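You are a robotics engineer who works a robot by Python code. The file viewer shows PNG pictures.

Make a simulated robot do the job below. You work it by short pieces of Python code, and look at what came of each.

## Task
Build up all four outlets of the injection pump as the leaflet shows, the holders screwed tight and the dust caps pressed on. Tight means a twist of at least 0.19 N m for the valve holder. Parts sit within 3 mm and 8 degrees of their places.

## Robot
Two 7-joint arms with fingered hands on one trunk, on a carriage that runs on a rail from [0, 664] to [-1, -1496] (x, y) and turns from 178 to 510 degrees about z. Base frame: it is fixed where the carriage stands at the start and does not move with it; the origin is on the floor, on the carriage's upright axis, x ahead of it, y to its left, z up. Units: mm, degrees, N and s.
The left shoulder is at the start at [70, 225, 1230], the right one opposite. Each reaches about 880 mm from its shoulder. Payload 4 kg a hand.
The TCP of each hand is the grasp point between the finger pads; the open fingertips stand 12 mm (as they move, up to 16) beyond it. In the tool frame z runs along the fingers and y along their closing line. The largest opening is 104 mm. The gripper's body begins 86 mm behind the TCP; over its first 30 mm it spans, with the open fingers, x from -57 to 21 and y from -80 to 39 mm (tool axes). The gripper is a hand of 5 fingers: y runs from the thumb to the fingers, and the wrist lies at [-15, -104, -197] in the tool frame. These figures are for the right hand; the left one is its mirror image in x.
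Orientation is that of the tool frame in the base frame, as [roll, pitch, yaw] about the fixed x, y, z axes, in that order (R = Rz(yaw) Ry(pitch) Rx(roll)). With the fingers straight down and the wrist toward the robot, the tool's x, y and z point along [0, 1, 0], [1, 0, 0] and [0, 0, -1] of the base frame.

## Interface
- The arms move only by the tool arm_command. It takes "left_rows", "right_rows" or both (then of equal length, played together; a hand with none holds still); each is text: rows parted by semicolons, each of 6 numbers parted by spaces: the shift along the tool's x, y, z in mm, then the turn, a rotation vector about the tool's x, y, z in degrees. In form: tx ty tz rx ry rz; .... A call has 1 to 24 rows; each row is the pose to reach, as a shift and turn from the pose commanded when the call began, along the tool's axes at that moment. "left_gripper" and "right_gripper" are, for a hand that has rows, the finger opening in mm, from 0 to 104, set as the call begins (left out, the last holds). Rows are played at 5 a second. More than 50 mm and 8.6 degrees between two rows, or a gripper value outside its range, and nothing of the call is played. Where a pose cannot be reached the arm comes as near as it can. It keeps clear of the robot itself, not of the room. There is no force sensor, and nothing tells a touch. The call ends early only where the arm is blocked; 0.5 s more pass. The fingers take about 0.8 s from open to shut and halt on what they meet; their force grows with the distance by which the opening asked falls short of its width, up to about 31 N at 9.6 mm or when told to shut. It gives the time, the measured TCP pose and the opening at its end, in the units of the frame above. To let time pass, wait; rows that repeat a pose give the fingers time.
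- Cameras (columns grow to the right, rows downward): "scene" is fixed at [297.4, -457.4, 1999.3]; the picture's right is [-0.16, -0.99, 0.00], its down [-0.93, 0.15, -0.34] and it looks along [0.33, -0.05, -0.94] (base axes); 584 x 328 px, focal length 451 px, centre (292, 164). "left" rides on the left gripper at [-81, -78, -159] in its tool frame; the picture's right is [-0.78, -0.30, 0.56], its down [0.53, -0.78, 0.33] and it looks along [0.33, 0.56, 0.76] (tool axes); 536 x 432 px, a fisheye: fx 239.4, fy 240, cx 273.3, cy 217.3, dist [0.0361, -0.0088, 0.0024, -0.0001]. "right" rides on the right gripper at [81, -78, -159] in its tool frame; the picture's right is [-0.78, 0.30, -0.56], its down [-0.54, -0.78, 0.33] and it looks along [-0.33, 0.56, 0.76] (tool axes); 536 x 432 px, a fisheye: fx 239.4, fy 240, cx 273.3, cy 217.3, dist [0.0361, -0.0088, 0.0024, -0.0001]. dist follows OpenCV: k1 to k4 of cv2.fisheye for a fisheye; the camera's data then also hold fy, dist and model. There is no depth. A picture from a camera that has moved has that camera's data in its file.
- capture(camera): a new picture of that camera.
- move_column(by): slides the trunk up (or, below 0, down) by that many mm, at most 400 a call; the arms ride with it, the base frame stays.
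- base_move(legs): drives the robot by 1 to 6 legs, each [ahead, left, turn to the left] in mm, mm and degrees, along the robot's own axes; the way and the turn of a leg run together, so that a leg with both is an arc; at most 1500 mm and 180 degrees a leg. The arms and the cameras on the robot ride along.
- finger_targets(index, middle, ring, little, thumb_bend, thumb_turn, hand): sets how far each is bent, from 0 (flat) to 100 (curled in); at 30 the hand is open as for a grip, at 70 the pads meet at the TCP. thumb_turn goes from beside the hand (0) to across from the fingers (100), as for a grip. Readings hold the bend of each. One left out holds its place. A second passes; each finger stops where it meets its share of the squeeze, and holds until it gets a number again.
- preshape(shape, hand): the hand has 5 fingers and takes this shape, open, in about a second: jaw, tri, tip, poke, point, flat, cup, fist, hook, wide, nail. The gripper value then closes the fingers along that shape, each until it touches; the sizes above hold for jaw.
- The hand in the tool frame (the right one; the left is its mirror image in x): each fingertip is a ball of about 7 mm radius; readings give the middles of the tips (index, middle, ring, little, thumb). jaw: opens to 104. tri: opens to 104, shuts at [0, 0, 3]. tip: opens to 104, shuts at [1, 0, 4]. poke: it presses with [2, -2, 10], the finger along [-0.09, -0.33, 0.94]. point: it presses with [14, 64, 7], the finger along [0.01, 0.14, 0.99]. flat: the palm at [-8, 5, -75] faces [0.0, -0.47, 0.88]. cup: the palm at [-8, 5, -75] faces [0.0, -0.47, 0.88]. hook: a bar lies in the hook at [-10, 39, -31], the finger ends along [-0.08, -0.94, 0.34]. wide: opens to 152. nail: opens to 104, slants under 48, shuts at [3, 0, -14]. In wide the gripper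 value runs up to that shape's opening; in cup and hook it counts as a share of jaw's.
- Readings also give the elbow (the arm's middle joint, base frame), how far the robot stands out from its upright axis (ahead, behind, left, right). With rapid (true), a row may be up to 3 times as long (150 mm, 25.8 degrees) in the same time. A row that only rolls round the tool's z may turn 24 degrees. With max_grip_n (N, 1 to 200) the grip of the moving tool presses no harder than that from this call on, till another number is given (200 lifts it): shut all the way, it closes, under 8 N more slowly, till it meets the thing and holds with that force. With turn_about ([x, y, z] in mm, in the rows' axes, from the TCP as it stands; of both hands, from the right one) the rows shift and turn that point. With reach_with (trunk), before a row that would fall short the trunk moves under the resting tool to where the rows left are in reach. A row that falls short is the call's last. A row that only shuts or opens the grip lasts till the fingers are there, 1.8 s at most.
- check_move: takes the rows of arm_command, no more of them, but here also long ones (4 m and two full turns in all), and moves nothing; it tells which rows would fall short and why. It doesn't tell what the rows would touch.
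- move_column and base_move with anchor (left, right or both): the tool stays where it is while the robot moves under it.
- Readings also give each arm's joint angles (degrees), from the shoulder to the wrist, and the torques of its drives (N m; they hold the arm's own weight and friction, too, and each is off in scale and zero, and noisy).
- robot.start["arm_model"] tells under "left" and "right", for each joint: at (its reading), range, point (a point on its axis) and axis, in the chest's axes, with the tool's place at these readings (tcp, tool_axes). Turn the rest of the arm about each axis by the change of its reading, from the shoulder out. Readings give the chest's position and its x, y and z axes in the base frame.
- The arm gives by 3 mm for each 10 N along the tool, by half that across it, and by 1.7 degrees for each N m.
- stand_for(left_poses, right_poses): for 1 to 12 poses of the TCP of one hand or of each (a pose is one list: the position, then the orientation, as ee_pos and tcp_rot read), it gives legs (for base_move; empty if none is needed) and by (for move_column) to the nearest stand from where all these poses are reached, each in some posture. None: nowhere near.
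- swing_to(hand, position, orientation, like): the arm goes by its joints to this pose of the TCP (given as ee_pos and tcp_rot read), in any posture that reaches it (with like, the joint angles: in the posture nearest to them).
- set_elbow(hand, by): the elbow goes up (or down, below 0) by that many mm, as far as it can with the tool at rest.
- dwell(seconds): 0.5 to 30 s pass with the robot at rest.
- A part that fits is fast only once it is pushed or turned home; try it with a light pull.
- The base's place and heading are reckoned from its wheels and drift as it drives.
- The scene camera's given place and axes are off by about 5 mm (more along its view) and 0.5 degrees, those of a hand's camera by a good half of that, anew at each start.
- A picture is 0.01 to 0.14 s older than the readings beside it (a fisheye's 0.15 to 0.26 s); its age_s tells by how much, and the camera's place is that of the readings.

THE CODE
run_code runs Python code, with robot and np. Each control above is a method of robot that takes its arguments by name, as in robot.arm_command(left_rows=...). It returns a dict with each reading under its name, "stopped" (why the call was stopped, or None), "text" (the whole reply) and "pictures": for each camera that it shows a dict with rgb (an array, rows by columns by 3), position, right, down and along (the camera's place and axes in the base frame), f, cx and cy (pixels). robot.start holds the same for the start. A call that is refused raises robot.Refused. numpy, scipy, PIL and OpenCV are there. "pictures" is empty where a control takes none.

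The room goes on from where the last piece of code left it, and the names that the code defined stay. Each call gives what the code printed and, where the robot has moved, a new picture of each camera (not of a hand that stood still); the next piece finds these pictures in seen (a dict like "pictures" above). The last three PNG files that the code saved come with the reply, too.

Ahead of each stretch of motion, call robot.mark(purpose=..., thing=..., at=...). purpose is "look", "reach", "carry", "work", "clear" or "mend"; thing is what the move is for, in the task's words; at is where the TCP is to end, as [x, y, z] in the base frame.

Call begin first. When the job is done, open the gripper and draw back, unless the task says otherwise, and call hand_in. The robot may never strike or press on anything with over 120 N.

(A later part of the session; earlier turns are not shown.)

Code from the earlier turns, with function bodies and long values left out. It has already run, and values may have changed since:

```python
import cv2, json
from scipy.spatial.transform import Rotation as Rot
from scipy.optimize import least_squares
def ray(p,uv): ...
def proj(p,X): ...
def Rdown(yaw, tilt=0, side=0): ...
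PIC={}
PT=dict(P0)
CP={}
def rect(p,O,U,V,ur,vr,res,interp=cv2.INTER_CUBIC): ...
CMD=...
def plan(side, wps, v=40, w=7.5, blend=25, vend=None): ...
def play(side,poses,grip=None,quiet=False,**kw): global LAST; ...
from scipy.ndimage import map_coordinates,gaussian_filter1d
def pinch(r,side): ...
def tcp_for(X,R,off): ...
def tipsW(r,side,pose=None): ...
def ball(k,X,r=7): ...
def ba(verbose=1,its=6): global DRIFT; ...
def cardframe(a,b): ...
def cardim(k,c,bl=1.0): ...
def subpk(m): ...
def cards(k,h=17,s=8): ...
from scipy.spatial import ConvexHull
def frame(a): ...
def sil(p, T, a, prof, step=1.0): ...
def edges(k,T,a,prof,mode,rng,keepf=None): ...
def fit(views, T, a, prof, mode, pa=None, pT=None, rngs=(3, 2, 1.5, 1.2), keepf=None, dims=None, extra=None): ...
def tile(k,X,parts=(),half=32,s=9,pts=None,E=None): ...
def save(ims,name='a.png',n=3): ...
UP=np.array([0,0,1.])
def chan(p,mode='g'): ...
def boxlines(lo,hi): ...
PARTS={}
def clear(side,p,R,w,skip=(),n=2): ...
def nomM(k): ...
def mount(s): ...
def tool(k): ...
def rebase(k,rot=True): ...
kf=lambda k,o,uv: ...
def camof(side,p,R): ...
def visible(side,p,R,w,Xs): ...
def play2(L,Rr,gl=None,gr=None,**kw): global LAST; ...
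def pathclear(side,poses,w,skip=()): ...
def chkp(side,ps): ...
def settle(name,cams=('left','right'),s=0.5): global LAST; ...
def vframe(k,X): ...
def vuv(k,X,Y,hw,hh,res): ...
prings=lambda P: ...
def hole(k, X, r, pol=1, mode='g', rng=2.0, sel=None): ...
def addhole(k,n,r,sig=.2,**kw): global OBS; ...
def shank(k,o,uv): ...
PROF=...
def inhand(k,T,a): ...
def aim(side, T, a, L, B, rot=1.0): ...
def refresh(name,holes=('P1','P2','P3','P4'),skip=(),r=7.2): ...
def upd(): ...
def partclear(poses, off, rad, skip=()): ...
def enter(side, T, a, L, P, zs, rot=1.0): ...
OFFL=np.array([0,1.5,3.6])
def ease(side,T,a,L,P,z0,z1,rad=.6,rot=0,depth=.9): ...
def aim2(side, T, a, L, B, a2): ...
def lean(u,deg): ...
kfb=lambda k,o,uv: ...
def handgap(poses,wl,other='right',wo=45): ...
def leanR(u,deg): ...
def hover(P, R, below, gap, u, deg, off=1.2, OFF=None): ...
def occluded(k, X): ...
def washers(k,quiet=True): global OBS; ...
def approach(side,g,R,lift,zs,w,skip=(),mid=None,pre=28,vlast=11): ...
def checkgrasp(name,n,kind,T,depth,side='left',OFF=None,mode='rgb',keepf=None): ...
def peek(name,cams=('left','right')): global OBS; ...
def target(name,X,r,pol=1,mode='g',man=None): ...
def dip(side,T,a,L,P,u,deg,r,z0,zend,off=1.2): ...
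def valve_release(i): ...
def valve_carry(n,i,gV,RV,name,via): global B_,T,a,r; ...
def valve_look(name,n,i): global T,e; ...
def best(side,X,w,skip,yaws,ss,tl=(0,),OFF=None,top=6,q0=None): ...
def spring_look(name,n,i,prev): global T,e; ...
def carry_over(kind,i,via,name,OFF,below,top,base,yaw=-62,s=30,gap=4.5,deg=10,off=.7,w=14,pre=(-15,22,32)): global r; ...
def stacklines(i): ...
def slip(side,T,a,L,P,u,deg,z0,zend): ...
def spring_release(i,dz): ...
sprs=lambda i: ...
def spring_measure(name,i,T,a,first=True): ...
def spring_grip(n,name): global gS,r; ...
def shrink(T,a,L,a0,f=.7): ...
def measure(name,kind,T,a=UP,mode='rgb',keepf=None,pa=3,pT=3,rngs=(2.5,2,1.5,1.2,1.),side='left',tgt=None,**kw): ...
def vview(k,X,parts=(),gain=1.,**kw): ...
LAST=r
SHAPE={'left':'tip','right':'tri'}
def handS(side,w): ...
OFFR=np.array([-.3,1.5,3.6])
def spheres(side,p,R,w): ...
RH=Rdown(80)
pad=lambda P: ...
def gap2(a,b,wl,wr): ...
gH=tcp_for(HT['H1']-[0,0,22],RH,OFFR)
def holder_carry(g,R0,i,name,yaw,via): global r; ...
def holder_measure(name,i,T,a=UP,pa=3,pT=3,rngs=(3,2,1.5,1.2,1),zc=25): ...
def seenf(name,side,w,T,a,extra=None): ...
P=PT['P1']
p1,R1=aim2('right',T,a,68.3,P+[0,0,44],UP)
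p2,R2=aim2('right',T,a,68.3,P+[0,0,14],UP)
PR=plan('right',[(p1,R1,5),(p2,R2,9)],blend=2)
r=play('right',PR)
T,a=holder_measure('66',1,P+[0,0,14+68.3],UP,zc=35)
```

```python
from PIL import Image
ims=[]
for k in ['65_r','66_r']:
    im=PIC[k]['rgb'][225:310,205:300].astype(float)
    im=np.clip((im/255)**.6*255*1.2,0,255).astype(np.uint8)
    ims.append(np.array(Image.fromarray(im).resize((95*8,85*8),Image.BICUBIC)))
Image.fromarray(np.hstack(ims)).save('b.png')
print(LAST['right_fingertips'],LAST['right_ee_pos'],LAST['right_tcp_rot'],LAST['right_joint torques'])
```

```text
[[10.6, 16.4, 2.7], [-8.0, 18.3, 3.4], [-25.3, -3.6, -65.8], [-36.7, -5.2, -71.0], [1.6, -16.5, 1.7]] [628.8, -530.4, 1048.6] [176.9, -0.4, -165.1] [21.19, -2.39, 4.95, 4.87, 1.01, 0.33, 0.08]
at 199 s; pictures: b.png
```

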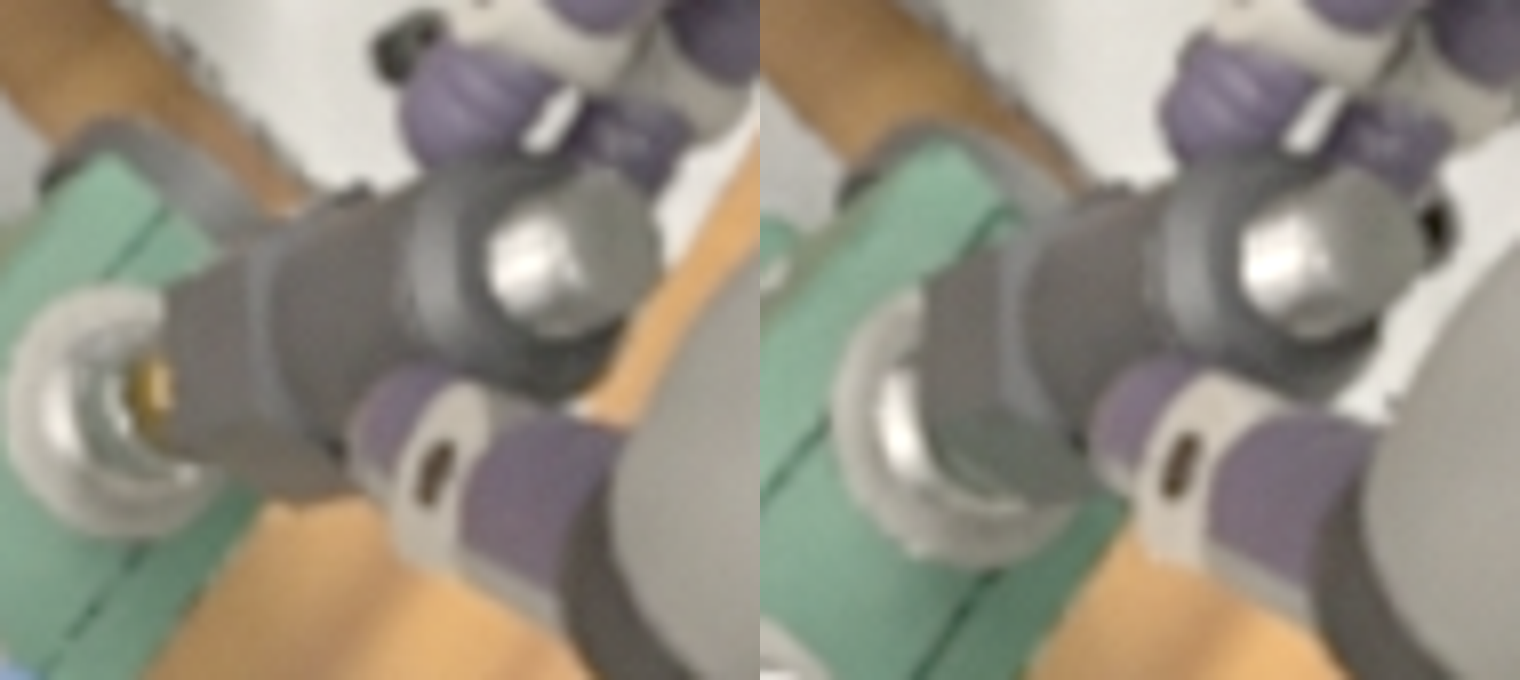

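```python
ims=[]
for k in ['66_l','66_r']:
    X=T-[0,0,50];d,U,V=vframe(k,X);im=rect(CP[k],X,U,V,(-32,32),(-50,55),.1).astype(float)
    ims.append(np.clip((im/255)**.55*255*1.25,0,255).astype(np.uint8))
save(ims)
```

```text
at 199 s; pictures: a.png
```

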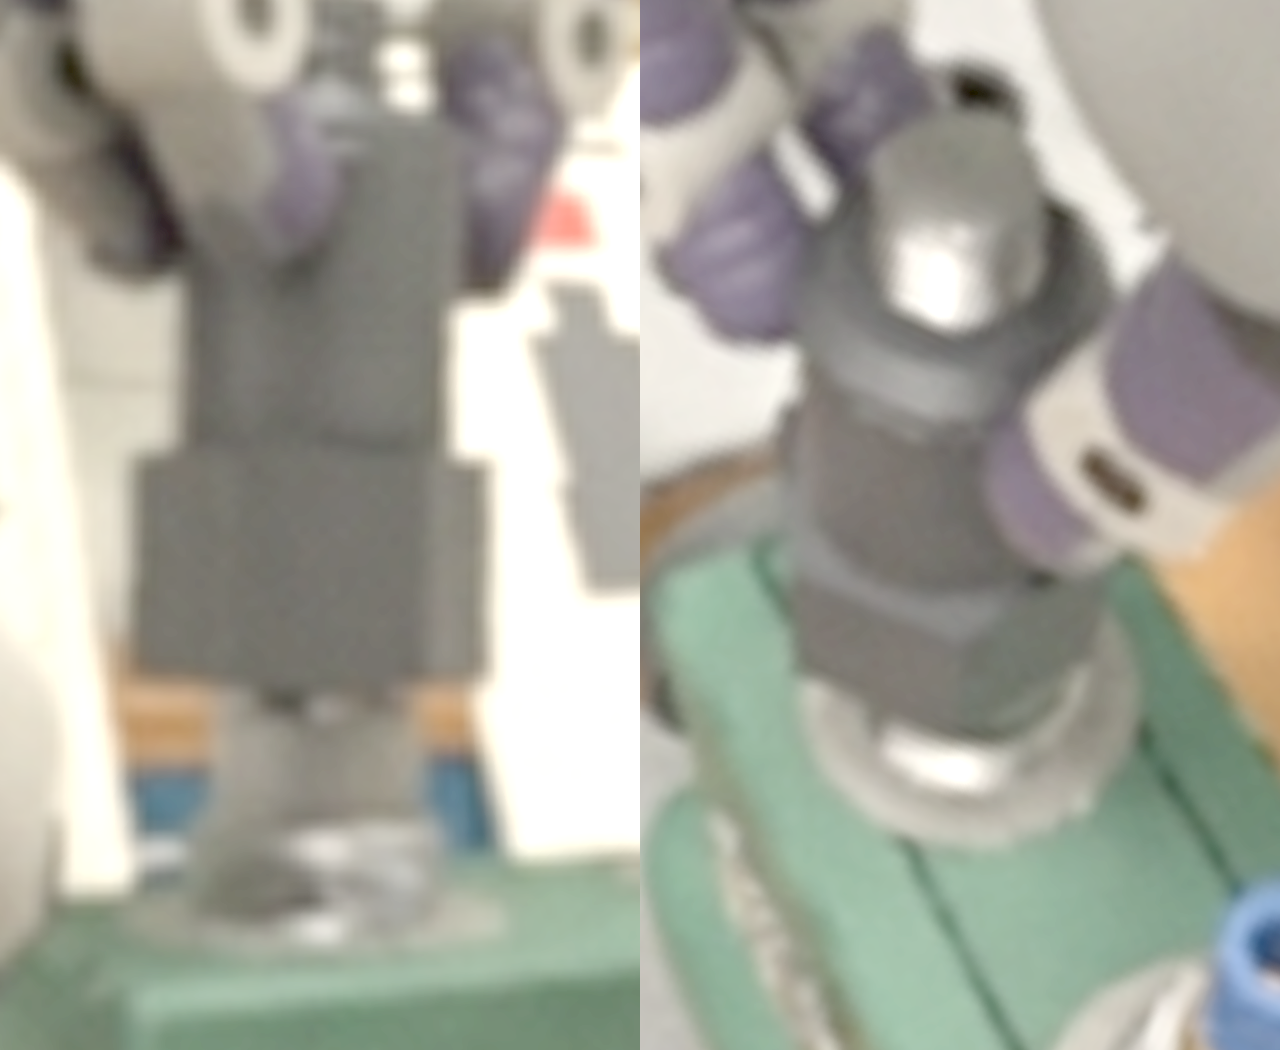

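```python
HR=[6.7,13.4,17.9]
def hexsil(p,T,a,ph,step=1.,HRr=None):
    HRr=HR if HRr is None else HRr
    F=frame(a);hs=[]
    for j,(r_,z0,z1) in enumerate([(HRr[0],0,12.3),(HRr[1],12.3,46),(HRr[2],46,68.3)]):
        th=np.linspace(0,2*np.pi,72,endpoint=False) if j<2 else np.radians(ph+60*np.arange(6))
        L=np.array([[r_*np.cos(t),r_*np.sin(t),-z] for z in(z0,z1) for t in th]);uv=proj(p,T+L@F.T)
        v=ConvexHull(uv).vertices;hs.append((L[v],uv[v]))
    out=[]
    for j,(L,uv) in enumerate(hs):
        d=np.linalg.norm(np.roll(uv,-1,0)-uv,axis=1);s=np.concatenate([[0],np.cumsum(d)])
        for x in np.arange(0,s[-1],step):
            i=np.searchsorted(s,x,'right')-1;t=(x-s[i])/d[i];i2=(i+1)%len(uv);q=uv[i]*(1-t)+uv[i2]*t;tg=(uv[i2]-uv[i])/d[i]
            if j==2 and min(t,1-t)*d[i]<1.0:continue
            if any(cv2.pointPolygonTest(h[1].astype(np.float32),(float(q[0]),float(q[1])),True)>-1.0 for m,h in enumerate(hs) if m!=j):continue
            out.append(np.concatenate([L[i]*(1-t)+L[i2]*t,[tg[1],-tg[0]],[j]]))
    return np.array(out)
def gimg(k):
    return (CP[k]['rgb'].astype(float)/255)**.8*255
def hexedges(k,T,a,ph,rng,keepf=None):
    p=CP[k];o=hexsil(p,T,a,ph);X=T+o[:,:3]@frame(a).T;uv=proj(p,X);n=o[:,3:5]
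    s=np.arange(-rng-.6,rng+.61,.1);q=uv[:,None]+s[None,:,None]*n[:,None];im=gimg(k)
    gr=np.sqrt(sum(gaussian_filter1d(map_coordinates(im[...,c],[q[...,1],q[...,0]],order=3,mode='nearest'),3,axis=1,order=1,mode='nearest')**2 for c in range(3)))
    gr=gr[:,6:-6];s=s[6:-6];i=gr.argmax(1);w=gr.max(1)*10;ok=(i>0)&(i<len(s)-1)&(w>4)
    vis=np.ones(len(o),bool) if keepf is None else keepf(k,o,uv);ok&=vis
    return o[ok],(uv+s[i][:,None]*n)[ok],np.minimum(w[ok]/20,1),vis.sum()
def hexfit(views,T,a,ph,pa=3,pT=3,pph=10,rngs=(2.5,2,1.5,1.2,1),keepf=None,pd=.15):
    T0=np.array(T,float);F0=frame(a);x=np.zeros(9);pT=np.ones(3)*pT
    ax=lambda x:F0@Rot.from_rotvec(np.radians([x[3],x[4],0])).apply([0,0,1.])
    for rng in rngs:
        x5=x[5];E={k:hexedges(k,T0+x[:3],ax(x),ph+x5,rng,keepf) for k in views}
        def f(x,raw=False):
            F=frame(ax(x));res=[];Rz=Rot.from_euler('z',x[5]-x5,degrees=True).as_matrix()
            for k,(o,q,w,_) in E.items():
                L=o[:,:3].copy();j=o[:,5].astype(int);L[j==2]=L[j==2]@Rz.T;L[:,:2]*=(1+x[6:][j]/np.array(HR)[j])[:,None]
                e=((proj(CP[k],T0+x[:3]+L@F.T)-q)*o[:,3:5]).sum(1)/.3
                res.append(w*np.exp(-e*e/2) if raw else np.sign(e)*np.sqrt(2*np.log1p(e*e/2))*w*.6)
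            if raw:return sum(r_.sum() for r_ in res)/sum(v[3] for v in E.values())
            return np.concatenate(res+[x[:3]/pT,x[3:5]/pa,x[5:6]/pph,x[6:]/pd])
        s=least_squares(f,x);x=s.x
    hexfit.sd=np.sqrt(np.diag(np.linalg.inv(s.jac.T@s.jac)));hexfit.E=E;hexfit.dr=x[6:];hexfit.score=f(x,True)
    return T0+x[:3],ax(x),(ph+x[5])%60
def hexshow(ks,T,a,ph,i,name='a.png',zc=42,res=.12):
    ims=[]
    for k in ks:
        X=T-[0,0,zc];hw,hh=34,56;d,U,V=vframe(k,X);im=rect(CP[k],X,U,V,(-hw,hw),(-hh,hh),res).astype(float)
        im=np.clip((im/255)**.6*255*1.2,0,255).astype(np.uint8).copy();o=hexsil(CP[k],T,a,ph)
        def dots(Q,c):
            for q in vuv(k,X,Q,hw,hh,res):cv2.circle(im,(int(round(q[0])),int(round(q[1]))),1,c,-1)
        dots(T+o[:,:3]@frame(a).T,(0,255,0))
        for t in np.radians(ph+60*np.arange(6)):
            e=np.array([np.cos(t),np.sin(t),0])
            if e@d<0:dots(T+np.array([e*HR[2]-[0,0,z] for z in(46,57,68.3)])@frame(a).T,(255,0,0))
        if i:
            for l in stacklines(i):dots(l,(255,255,0))
        if k in hexfit.E:
            for uv in hexfit.E[k][1]:
                o_,dd=ray(CP[k],uv);q=vuv(k,X,o_+dd*100,hw,hh,res);cv2.circle(im,(int(round(q[0])),int(round(q[1]))),1,(255,0,255),-1)
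        cv2.putText(im,k,(4,14),0,.5,(255,255,0));ims.append(im)
    save(ims,name)
def hm(name,i,T,a=UP,ph=None,w=27,pa=3,pT=3,rngs=(2.5,2,1.5,1.2,1),pd=.15,show=True,cams='lr'):
    kf=seenf(name,'right',w,T,a);ks=[name+'_'+c for c in cams];res=[]
    for p0 in ([0,10,20,30,40,50] if ph is None else [ph]):
        o=hexfit(ks,T,a,p0,pa,pT,10,rngs,kf,pd);res.append((hexfit.score,o,hexfit.E,hexfit.sd,hexfit.dr))
    if ph is None:print([(round(s[0],2),round(s[1][2])) for s in res])
    sc,(T,a,ph),hexfit.E,sd,dr=max(res,key=lambda s:s[0]);ih=inhand(name+'_r',T,a);P=PT['P%d'%i]
    print('score %.2f'%sc,'ph %.1f'%ph,'tilt',a[:2]*57.3,'bottom-P',T-68.3*a-P,'top-P',T-P,'\n sd',sd[:6],'dr',dr,'inhand',ih[0],ih[1][:2]*57.3,'tool-cmd',tool(name+'_r')[0]-CMD['right'][0])
    if show:hexshow(ks,T,a,ph,i)
    return T,a,ph
T5,a5,ph5=hm('65',1,np.array([629.53,-529.54,1101.]),np.array([-.013,.052,1]),pd=1,show=False)
T,a,ph=hm('66',1,T,a,pd=1)
```

```text
[(np.float64(0.54), 13), (np.float64(0.54), 13), (np.float64(0.53), 13), (np.float64(0.53), 13), (np.float64(0.45), 38), (np.float64(0.46), 56)]
score 0.54 ph 12.6 tilt [-0.17  1.88] bottom-P [-0.36 -2.58 47.88] top-P [ -0.56  -0.34 116.14] 
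 sd [0.14 0.13 0.1  0.16 0.18 0.9 ] dr [-0.38  0.11  0.21] inhand [ -0.17   3.24 -18.23] [-0.3   1.88] tool-cmd [-0.48 -2.86 34.76]
[(np.float64(0.52), 6), (np.float64(0.53), 12), (np.float64(0.53), 12), (np.float64(0.53), 17), (np.float64(0.47), 54), (np.float64(0.5), 3)]
score 0.53 ph 11.8 tilt [ 2.11 -1.83] bottom-P [-4.06  2.44 13.75] top-P [-1.54  0.26 81.97] 
 sd [0.14 0.13 0.1  0.17 0.22 1.  ] dr [-0.12  0.08  0.11] inhand [  0.05   2.52 -18.32] [-1.25  0.67] tool-cmd [-1.77 -0.61  0.39]
at 199 s; pictures: a.png
```

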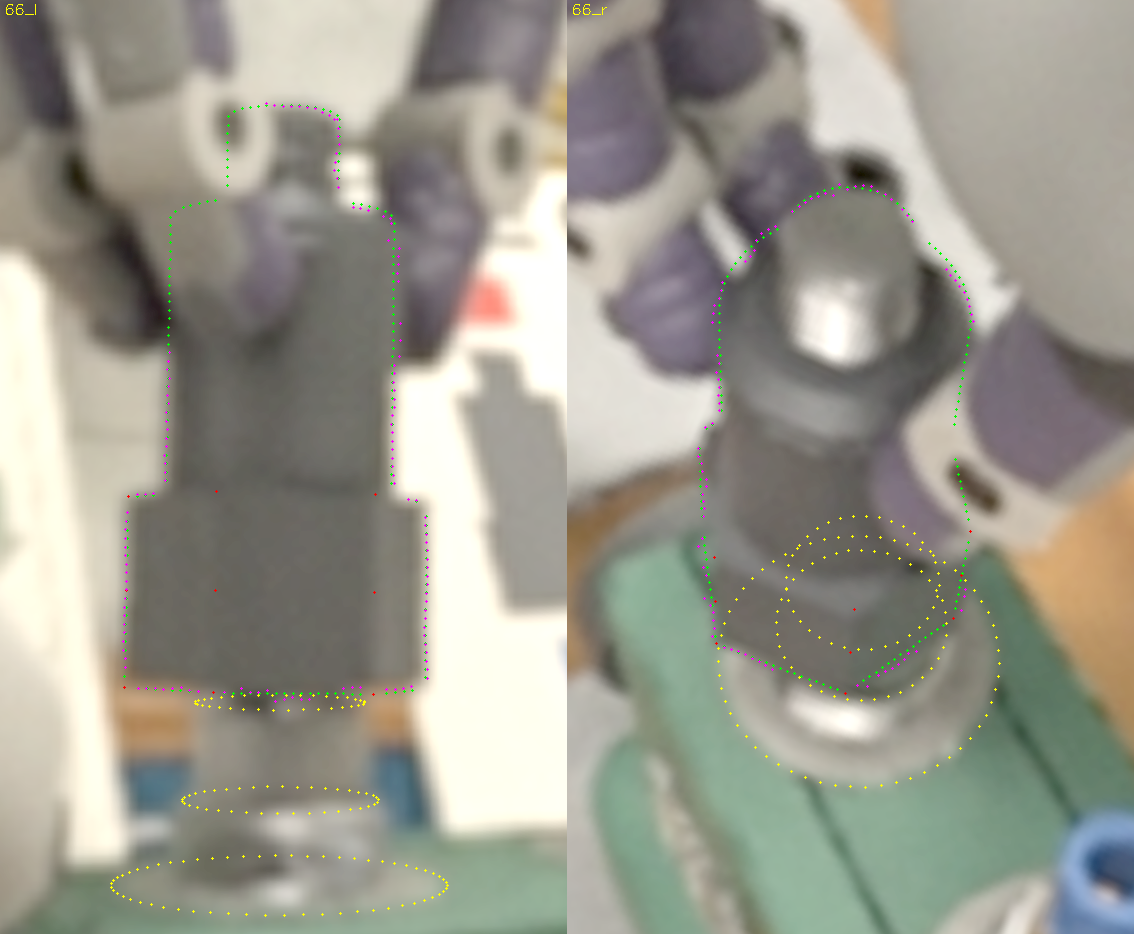

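```python
PR=[aim2('right',T,a,68.3,P+[0,0,z],UP) for z in(13.7,13,9.5,5.5,3)]
r=play('right',PR);print(settle('67'),washers('67_l'),washers('67_r'));ba(0)
T,a,ph=hm('67',1,P+[0,0,3+68.3],UP,ph);print(LAST['right_fingertips'],LAST['right_joint torques'])
```

```text
t 201.0 right cmd [ 633.08 -530.92 1037.83] err [-0.78 -1.48  1.07] [-0.15  0.26  0.17] w 19.0 chest z 1223.5
[6, 7] 0 2
score 0.48 ph 12.2 tilt [-0.3   0.83] bottom-P [ 1.78 -1.15  2.8 ] top-P [ 1.42 -0.17 71.09] 
 sd [0.16 0.15 0.12 0.19 0.2  0.94] dr [-0.14  0.06  0.02] inhand [ -0.29   2.58 -18.32] [-1.26  1.49] tool-cmd [-0.71 -0.75  0.13]
[[10.6, 16.4, 2.7], [-8.0, 18.3, 3.4], [-25.3, -3.6, -65.8], [-36.7, -5.2, -71.0], [0.7, -16.7, 2.4]] [21.02, -1.96, 5.13, 4.86, 0.96, 0.35, 0.08]
at 202 s; pictures: scene, right, a.png
```

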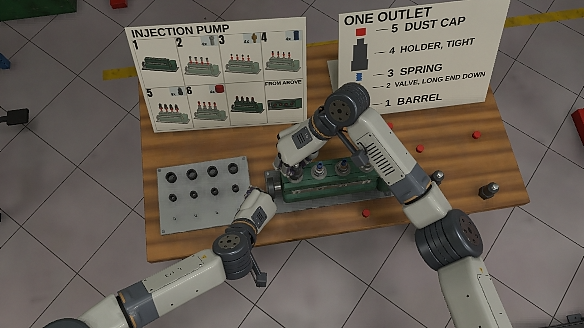

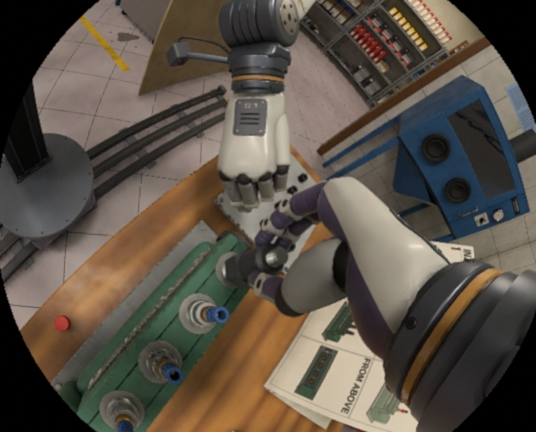

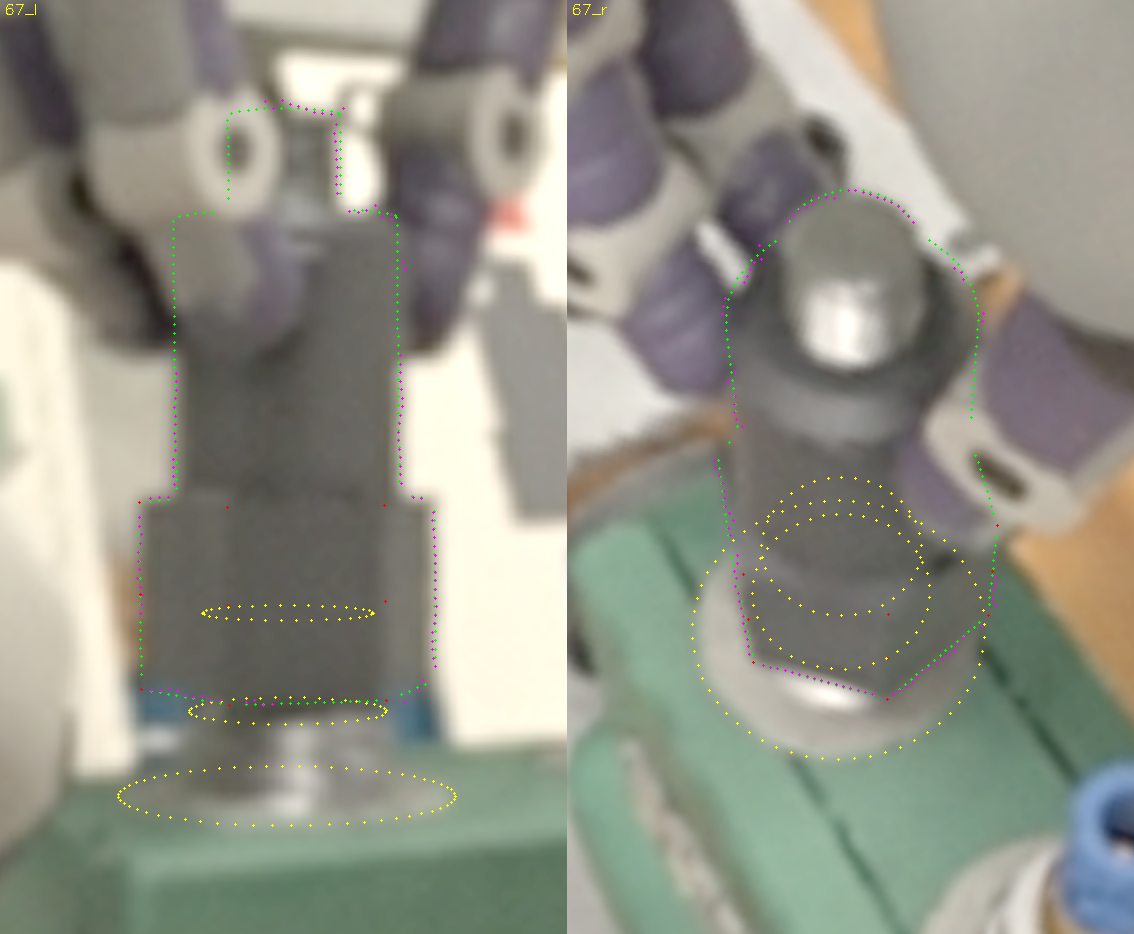

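```python
B=T-68.3*a;c=P+(B-P)*[.15,.15,0]
PR=[aim2('right',T,a,68.3,c+[0,0,z],UP+a) for z in(2.4,1.5,0,-1.8,-3.5)]
r=play('right',PR);print(settle('68'),washers('68_l'),washers('68_r'));ba(0)
T,a,ph=hm('68',1,P+[0,0,-2+68.3],UP,ph);print(LAST['right_fingertips'],LAST['right_joint torques'])
```

```text
t 202.8 right cmd [ 631.76 -530.44 1031.52] err [-1.16 -0.76  0.88] [-0.1  -0.07  0.08] w 18.7 chest z 1223.5
[6, 7] 0 0
score 0.47 ph 10.8 tilt [-0.08  0.57] bottom-P [-0.19  0.02 -3.35] top-P [-0.29  0.7  64.95] 
 sd [0.16 0.14 0.12 0.17 0.2  0.92] dr [-0.1   0.03  0.08] inhand [ -0.08   2.37 -18.74] [-1.65  1.61] tool-cmd [-0.87  0.   -0.11]
[[10.6, 16.4, 2.7], [-8.0, 18.3, 3.4], [-25.3, -3.6, -65.8], [-36.7, -5.2, -71.0], [1.3, -15.6, 1.5]] [21.07, -0.74, 5.21, 4.65, 0.67, 0.47, 0.02]
at 203 s; pictures: scene, right, a.png
```

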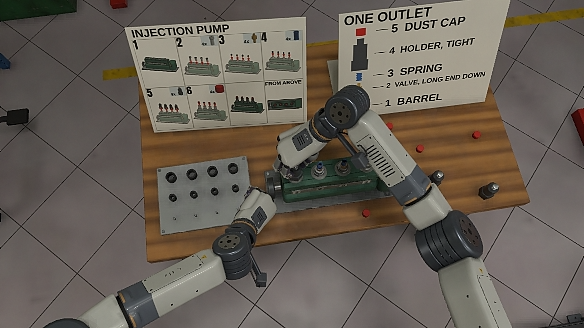

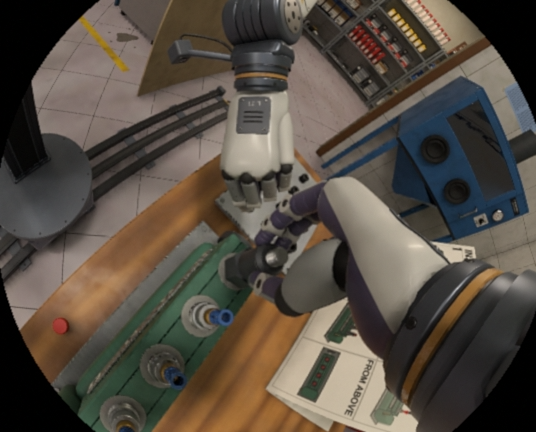

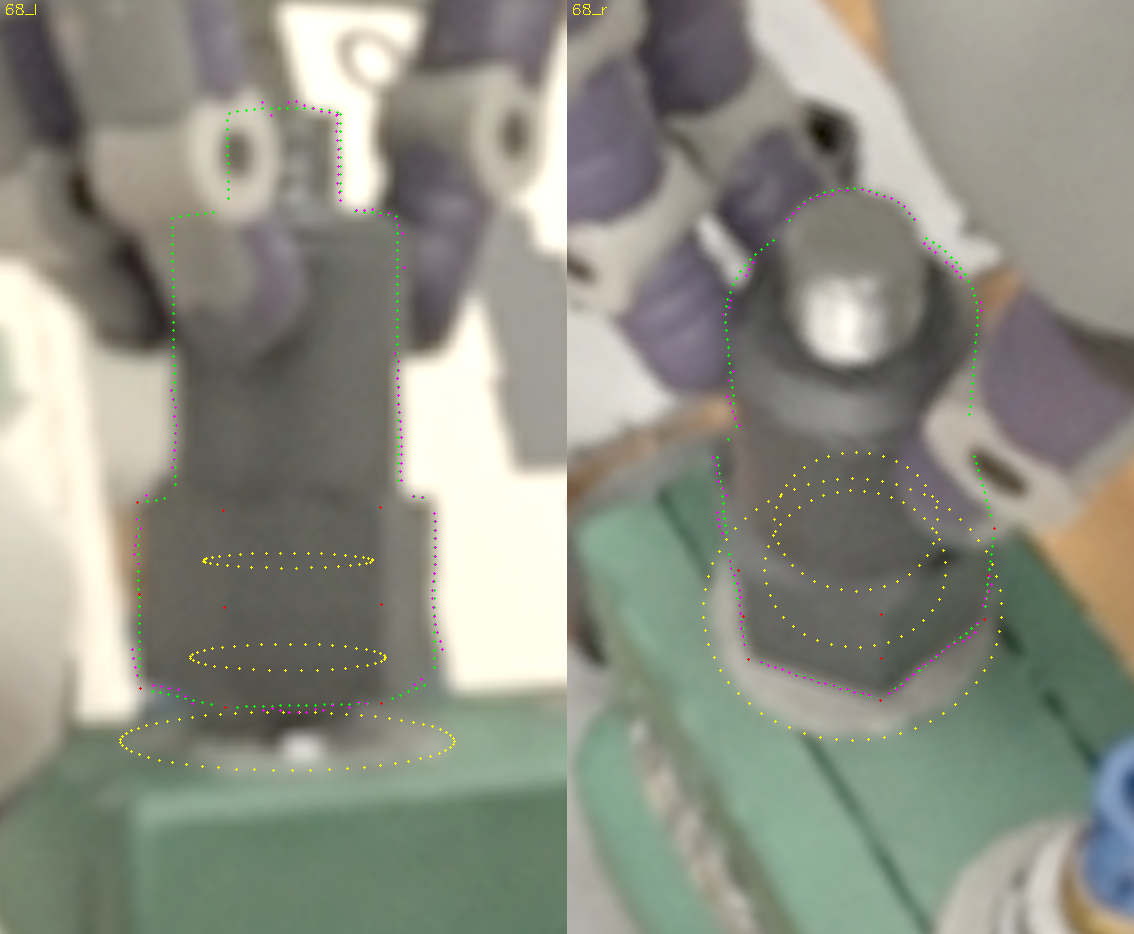

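```python
p,R=CMD['right']
r=play('right',[(p+[0,0,-z],R) for z in(1.7,3.4,4.5)]);print(settle('69'),washers('69_l'),washers('69_r'));ba(0)
T,a,ph=hm('69',1,T-[0,0,3],UP,ph);print(LAST['right_fingertips'],LAST['right_joint torques'])
```

```text
t 204.0 right cmd [ 631.76 -530.44 1027.02] err [-1.36 -0.76  4.88] [ 0.12 -0.12  0.08] w 19.1 chest z 1222.6
[6, 7] 0 0
score 0.44 ph 9.7 tilt [-0.25  0.39] bottom-P [ 0.24  0.07 -3.08] top-P [-0.06  0.53 65.21] 
 sd [0.16 0.15 0.13 0.18 0.2  0.88] dr [-0.07  0.05  0.11] inhand [ -0.18   2.15 -19.29] [-1.58  1.69] tool-cmd [-0.78  0.09  4.07]
[[10.6, 16.4, 2.7], [-8.0, 18.3, 3.4], [-25.3, -3.6, -65.8], [-36.7, -5.2, -71.0], [0.9, -15.5, 2.3]] [16.48, -1.09, 2.96, 3.09, 0.15, -0.16, -0.02]
at 205 s; pictures: scene, a.png
```

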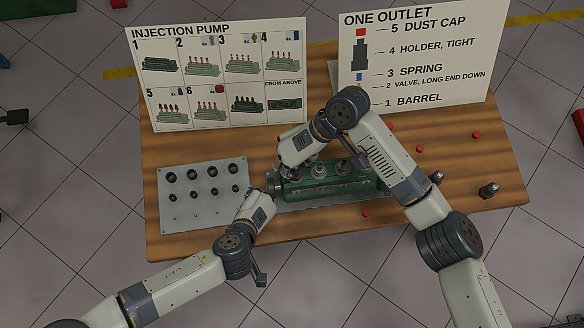

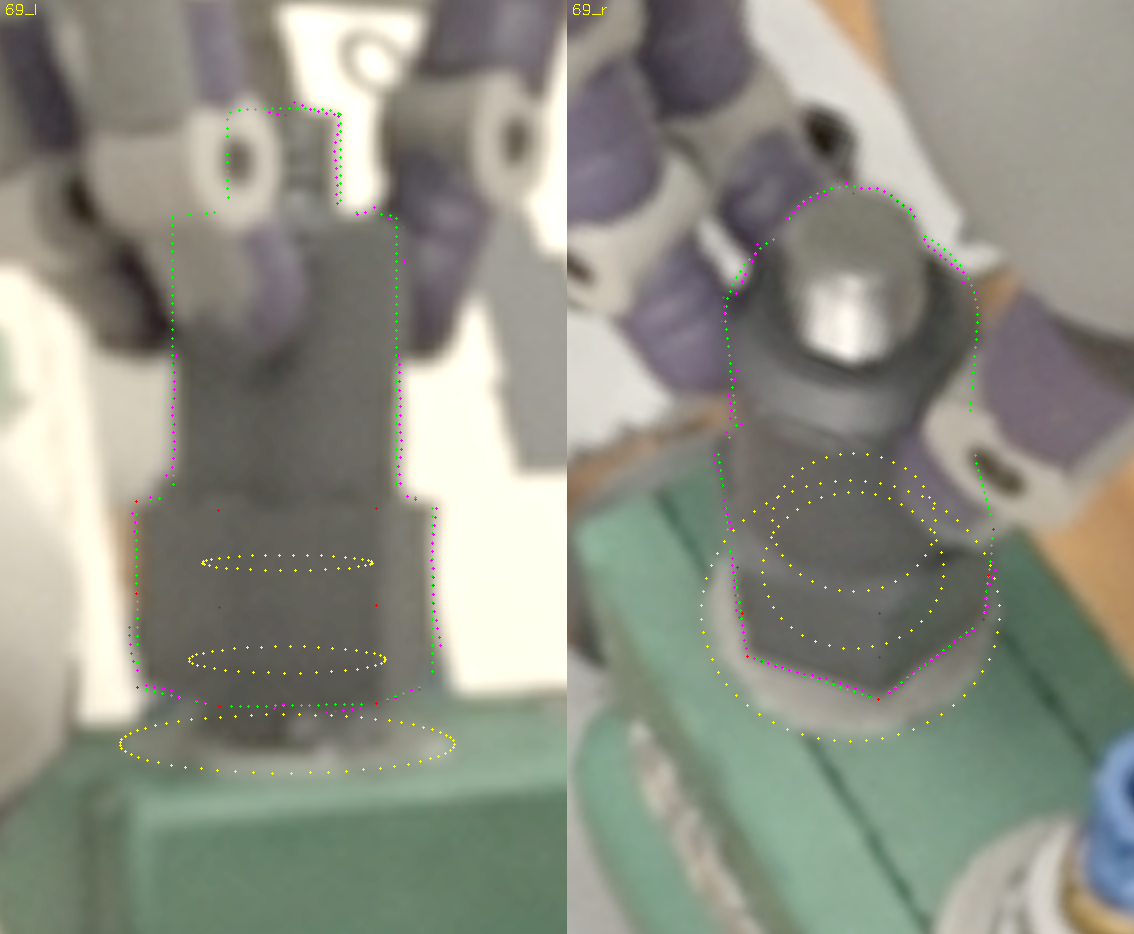

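```python
def yawof(R):return (np.degrees(np.arctan2(R[1,1],R[0,1])))
def Rzw(d):return Rot.from_euler('z',d,degrees=True).as_matrix()
def stroke(C,deg,dz0=0,pitch=0,step=8.4,shift=(0,0),ease=True,p0=None):
    # turn the commanded pose clockwise by deg about the upright line through C
    p,R=CMD['right'] if p0 is None else p0;n=int(np.ceil(abs(deg)/step+(1 if ease else 0)));st=np.ones(n)
    if ease:st[0]=st[-1]=.5
    f=np.cumsum(st)/st.sum();C=np.array([C[0],C[1],0.])
    return [(C+Rzw(-deg*s)@(p-C)+[shift[0]*s,shift[1]*s,dz0*min(1,(j+1)/2)-pitch*deg*s/360],Rzw(-deg*s)@R) for j,s in enumerate(f)]
p,R=CMD['right'];ih=inhand('69_r',T-20*a,a)[0];C=p+R@ih;print(C,P,yawof(R))
for d in(135,150,165,180):
    S_=stroke(C,d,2,2);print(d,len(S_),chkp('right',S_),round(min(gap2(CMD['left'],b,22,27) for b in S_)))
print([clear('right',p,R,27,('v1','P1'),1)[0][:2] for p,R in S_])
print(PARTS)
```

```text
[ 631.01 -529.01 1026.36] [ 630.26 -529.41  985.22] 105.05279095718451
every row is in reach
135 18 True 49
every row is in reach
150 19 True 44
every row is in reach
165 21 True 41
every row is in reach
180 23 True 41
[(19.4, 'v2'), (18.8, 'v2'), (18.6, 'v2'), (19.3, 'v2'), (20.8, 'v2'), (22.9, 'v2'), (25.5, 'v2'), (28.6, 'v2'), (31.9, 'v2'), (35.0, 'v2'), (38.1, 'v2'), (36.7, 'v2'), (35.8, 'v2'), (35.5, 'v2'), (32.8, 'v2'), (30.0, 'v2'), (27.5, 'v2'), (25.2, 'v2'), (23.2, 'v2'), (21.9, 'v2'), (21.2, 'v2'), (21.3, 'v2'), (21.7, 'v2')]
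{'H2': (np.float64(596.0762137699552), np.float64(-828.0901946081223), 14, np.float64(928.0999999999999)), 'H3': (np.float64(593.6179283526448), np.float64(-894.9332274028171), 14, np.float64(928.0999999999999)), 'H4': (np.float64(541.4487550380875), np.float64(-1023.1922439379684), 14, np.float64(928.0999999999999)), 'K1': (np.float64(764.1614985017787), np.float64(-814.406967986289), 9.5, np.float64(872.1287504399799)), 'K2': (np.float64(687.1118676450534), np.float64(-880.9987008103227), 9.5, np.float64(872.1287504399799)), 'K3': (np.float64(702.0616125206066), np.float64(-1044.2226664775685), 9.5, np.float64(872.1287504399799)), 'K4': (np.float64(535.8099737273868), np.float64(-698.9983136806122), 9.5, np.float64(872.1287504399799)), 'P1': (np.float64(630.5055206497282), np.float64(-529.291032548171), 11.8, np.float64(996.7382451460833)), 'P2': (np.float64(630.660400864816), np.float64(-587.2245585170799), 11.8, np.float64(997.1034078139705)), 'P3': (np.float64(630.3205685070477), np.float64(-645.1044383636772), 11.8, np.float64(996.982211144821)), 'P4': (np.float64(630.5439319272893), np.float64(-703.1184736479147), 11.8, np.float64(996.7568188997699)), 'sb0': (706.5, -214, 13.7, 886), 'ss0': (650.5, -214, 9.5, 886), 'sp0': (595, -214, 3, 881), 'sb1': (706.5, -269, 13.7, 886), 'ss1': (650.5, -269, 9.5, 886), 'sp1': (595, -269, 3, 881), 'sb2': (706.5, -323.5, 13.7, 886), 'ss2': (650.5, -323.5, 9.5, 886), 'sp2': (595, -323.5, 3, 881), 'sb3': (706.5, -378, 13.7, 886), 'ss3': (650.5, -378, 9.5, 886), 'sp3': (595, -378, 3, 881), 'v1': (np.float64(630.6533289113596), np.float64(-529.7288178583565), 7, np.float64(1025.9218634352046)), 'v2': (np.float64(630.8396286629187), np.float64(-586.7723451222604), 7, np.float64(1025.9080424606755)), 'v3': (np.float64(630.5785234681875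), np.float64(-644.6083171968011), 7, np.float64(1025.942118657877)), 'v4': (np.float64(630.430828590492), np.float64(-703.4228175861598), 7, np.float64(1025.9055912501235)), 'H2x': (np.float64(596.0762137699552), np.float64(-828.0901946081223), 18.3, 882.8), 'H3x': (np.float64(593.6179283526448), np.float64(-894.9332274028171), 18.3, 882.8), 'H4x': (np.float64(541.4487550380875), np.float64(-1023.1922439379684), 18.3, 882.8)}
at 205 s; pictures: scene
```

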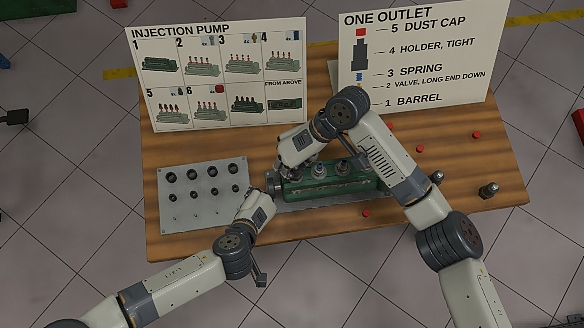

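```python
S_=stroke(C,150,2,3)
robot.mark(purpose='work',thing='valve holder',at=list(S_[-1][0]))
r=play('right',S_);print(settle('70'),washers('70_l'),washers('70_r'));ba(0)
T,a,ph=hm('70',1,T-[0,0,1],UP,None);print(LAST['right_fingertips'],LAST['right_joint torques'],LAST['right_joint angles'],[l for l in r['text'].split('\n') if 'allow' in l])
```

```text
t 208.7 right cmd [ 629.66 -528.14 1027.77] err [-2.16 -0.36  3.43] [-0.17  0.04 -0.12] w 19.2 chest z 1225.1
[7, 26] 0 0
[(np.float64(0.34), 10), (np.float64(0.35), 15), (np.float64(0.35), 17), (np.float64(0.44), 36), (np.float64(0.37), 39), (np.float64(0.38), 40)]
score 0.44 ph 35.6 tilt [1.25 1.07] bottom-P [-1.37  0.05 -4.2 ] top-P [ 0.12  1.32 64.07] 
 sd [0.17 0.2  0.15 0.27 0.3  0.78] dr [-0.03  0.05  0.03] inhand [  0.78   1.53 -18.13] [-0.11  1.46] tool-cmd [-1.24 -0.    3.5 ]
[[10.6, 16.4, 2.7], [-8.0, 18.3, 3.4], [-25.3, -3.6, -65.8], [-36.7, -5.2, -71.0], [2.1, -16.3, 1.9]] [16.54, 0.42, 4.68, 0.69, -0.89, -0.59, 0.03] [79.7, -6.3, -73.4, 63.3, 34.4, -112.9, 98.9] ["right joints allow a turn about the tool's z of: [30.0, -160.0]"]
at 209 s; pictures: scene, right, a.png
```

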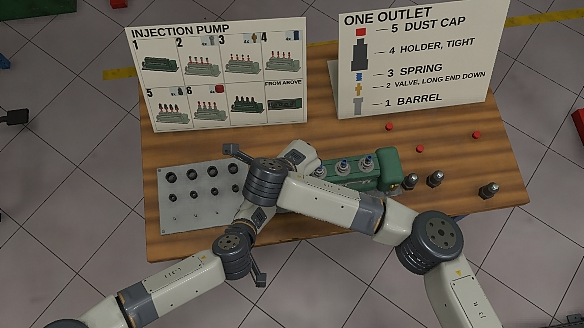

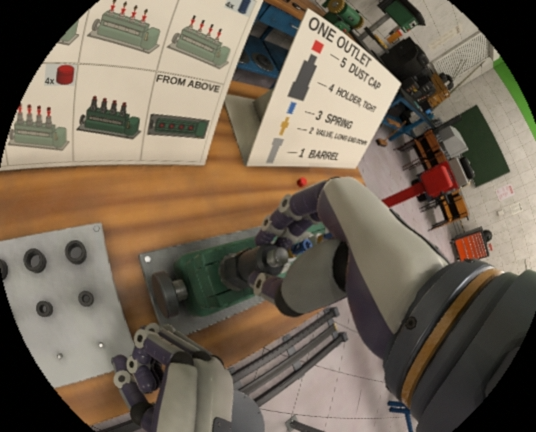

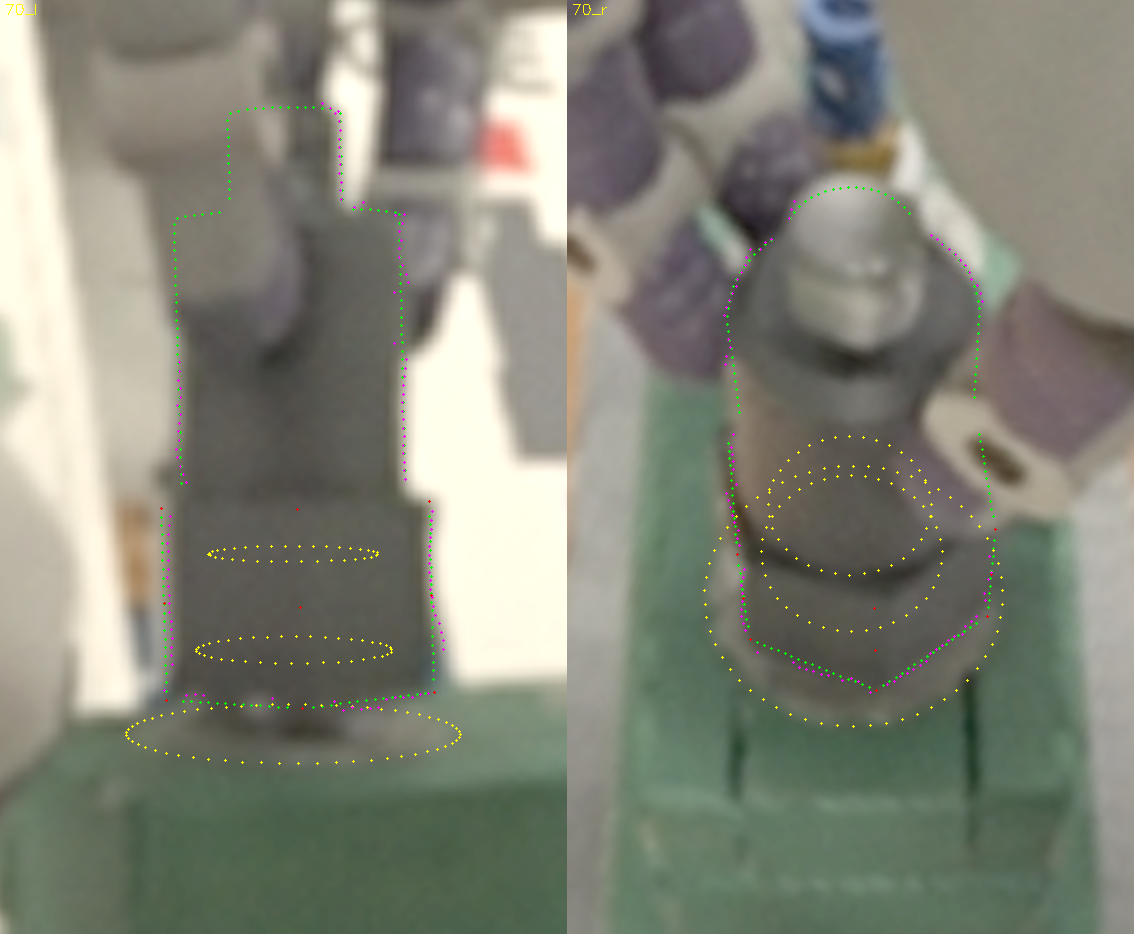

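```python
OFFH=np.array([.2,1.9,0])
def gpose(C,ztop,yaw,depth=20):
    R=Rdown(yaw);return np.array([C[0],C[1],ztop-depth])-R@OFFH,R
def rolls(C,z0,z1,y0,y1,step):
    n=int(np.ceil(abs(y1-y0)/step+1));st=np.ones(n);st[0]=st[-1]=.5;f=np.cumsum(st)/st.sum()
    return [gpose(C,z0+(z1-z0)*s,y0+(y1-y0)*s) for s in f]
def tryplay(mk,steps,**kw):
    for s in steps:
        try:return play('right',mk(s),**kw)
        except robot.Refused as e:print('refused',s,str(e)[:200])
    raise RuntimeError
def unwind(C,ztop,y1=110):
    y0=yawof(CMD['right'][1]);robot.mark(purpose='reach',thing='valve holder',at=list(gpose(C,ztop,y1)[0]))
    return tryplay(lambda s:[gpose(C,ztop,y0)]*2+rolls(C,ztop,ztop,y0,y1,s),[21,8.4],grip=42)
C=P+[1.0,-.05,0];zt=T[2]
print([clear('right',p,R,42,('v1','P1'),1)[0][:2] for p,R in rolls(C,zt,zt,-45,110,21)])
r=unwind(C,zt);print(r['right_fingertips']);peek('71')
Tg,ag,phg=hm('71',1,T,UP,None,w=42)
```

```text
[(24.1, 'v2'), (33.0, 'v2'), (35.4, 'v2'), (37.0, 'v2'), (26.9, 'v2'), (17.8, 'v2'), (12.3, 'v2'), (13.4, 'v2'), (16.5, 'v2')]
t 211.9 right cmd [ 632.1  -531.18 1029.41] err [-1.2   0.48  0.99] [ 0.21  0.29 -0.  ] w 41.0 chest z 1222.4
[[9.0, 27.2, 4.4], [-9.1, 28.0, 4.0], [-25.6, -7.6, -56.3], [-36.7, -8.0, -61.6], [-0.3, -29.6, 3.0]]
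left tool-cmd [ 1.01  0.99 -0.14]
right tool-cmd [-1.22 -1.33 -0.74]
[(np.float64(0.27), 58), (np.float64(0.29), 8), (np.float64(0.34), 22), (np.float64(0.37), 41), (np.float64(0.36), 37), (np.float64(0.36), 37)]
score 0.37 ph 40.9 tilt [1.92 0.04] bottom-P [-0.74  0.54 -4.68] top-P [ 1.55  0.59 63.58] 
 sd [0.17 0.16 0.15 0.29 0.22 1.05] dr [-0.1   0.08 -0.04] inhand [ -1.81   3.47 -20.22] [-1.51 -0.49] tool-cmd [-1.22 -1.33 -0.74]
at 212 s; pictures: scene, right, a.png
```

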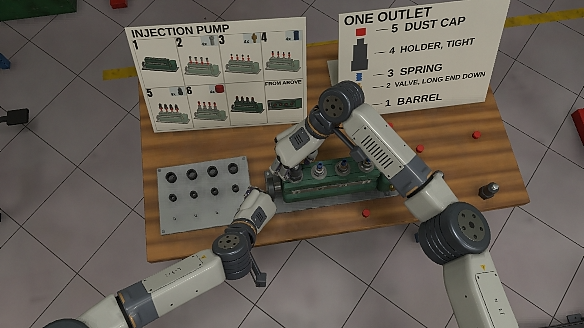

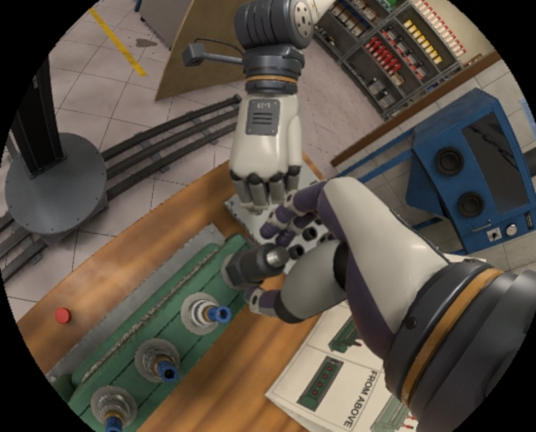

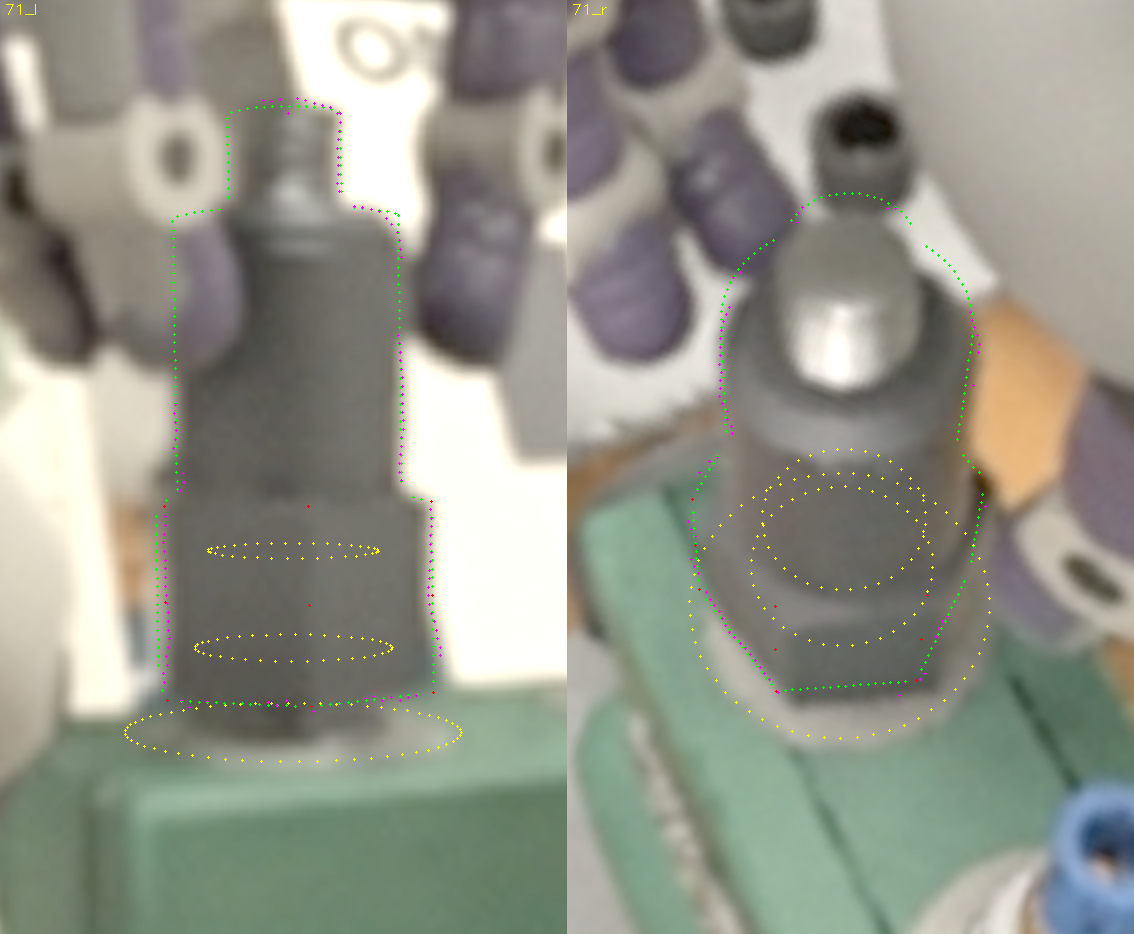

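```python
def screw(C,ztop,deg,close=True,pitch=2.5,press=1.0,step=13):
    y0=yawof(CMD['right'][1]);z1=ztop-press-pitch*deg/360
    robot.mark(purpose='work',thing='valve holder',at=list(gpose(C,z1,y0-deg)[0]))
    return tryplay(lambda s:[gpose(C,ztop,y0)]*(3 if close else 0)+rolls(C,ztop-press,z1,y0,y0-deg,s),[step,8.4],grip=0 if close else None)
def look(name,i,zt,w=27,ph=None):
    settle(name);washers(name+'_l');washers(name+'_r');ba(0)
    o=hm(name,i,np.array([*PT['P%d'%i][:2],zt]),UP,ph,w=w,pa=.3,pT=[.7,.7,2]);print('yaw %.1f'%yawof(CMD['right'][1]),LAST['right_fingertips'][:2],LAST['right_fingertips'][4],LAST['right_joint torques']);return o
r=screw(C,zt,130)
T,a,ph=look('72',1,zt-.9)
```

```text
t 215.9 right cmd [ 629.41 -529.   1027.51] err [-1.41  0.9   3.39] [-0.04 -0.41 -0.  ] w 17.1 chest z 1222.7
[(np.float64(0.31), 7), (np.float64(0.31), 5), (np.float64(0.34), 31), (np.float64(0.35), 31), (np.float64(0.35), 39), (np.float64(0.35), 40)]
score 0.35 ph 39.1 tilt [-0.58 -0.59] bottom-P [ 0.29  1.2  -4.33] top-P [-0.41  0.5  63.97] 
 sd [0.18 0.18 0.19 0.2  0.22 1.06] dr [ 0.12 -0.    0.09] inhand [  0.28   0.88 -19.56] [-0.64  0.03] tool-cmd [-0.6   0.23  2.23]
yaw -20.0 [[9.8, 16.5, 3.9], [-8.8, 17.4, 2.7]] [0.7, -17.2, 3.5] [16.71, 0.63, 5.53, -0.15, -0.68, -0.79, -0.06]
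at 216 s; pictures: scene, right, a.png
```

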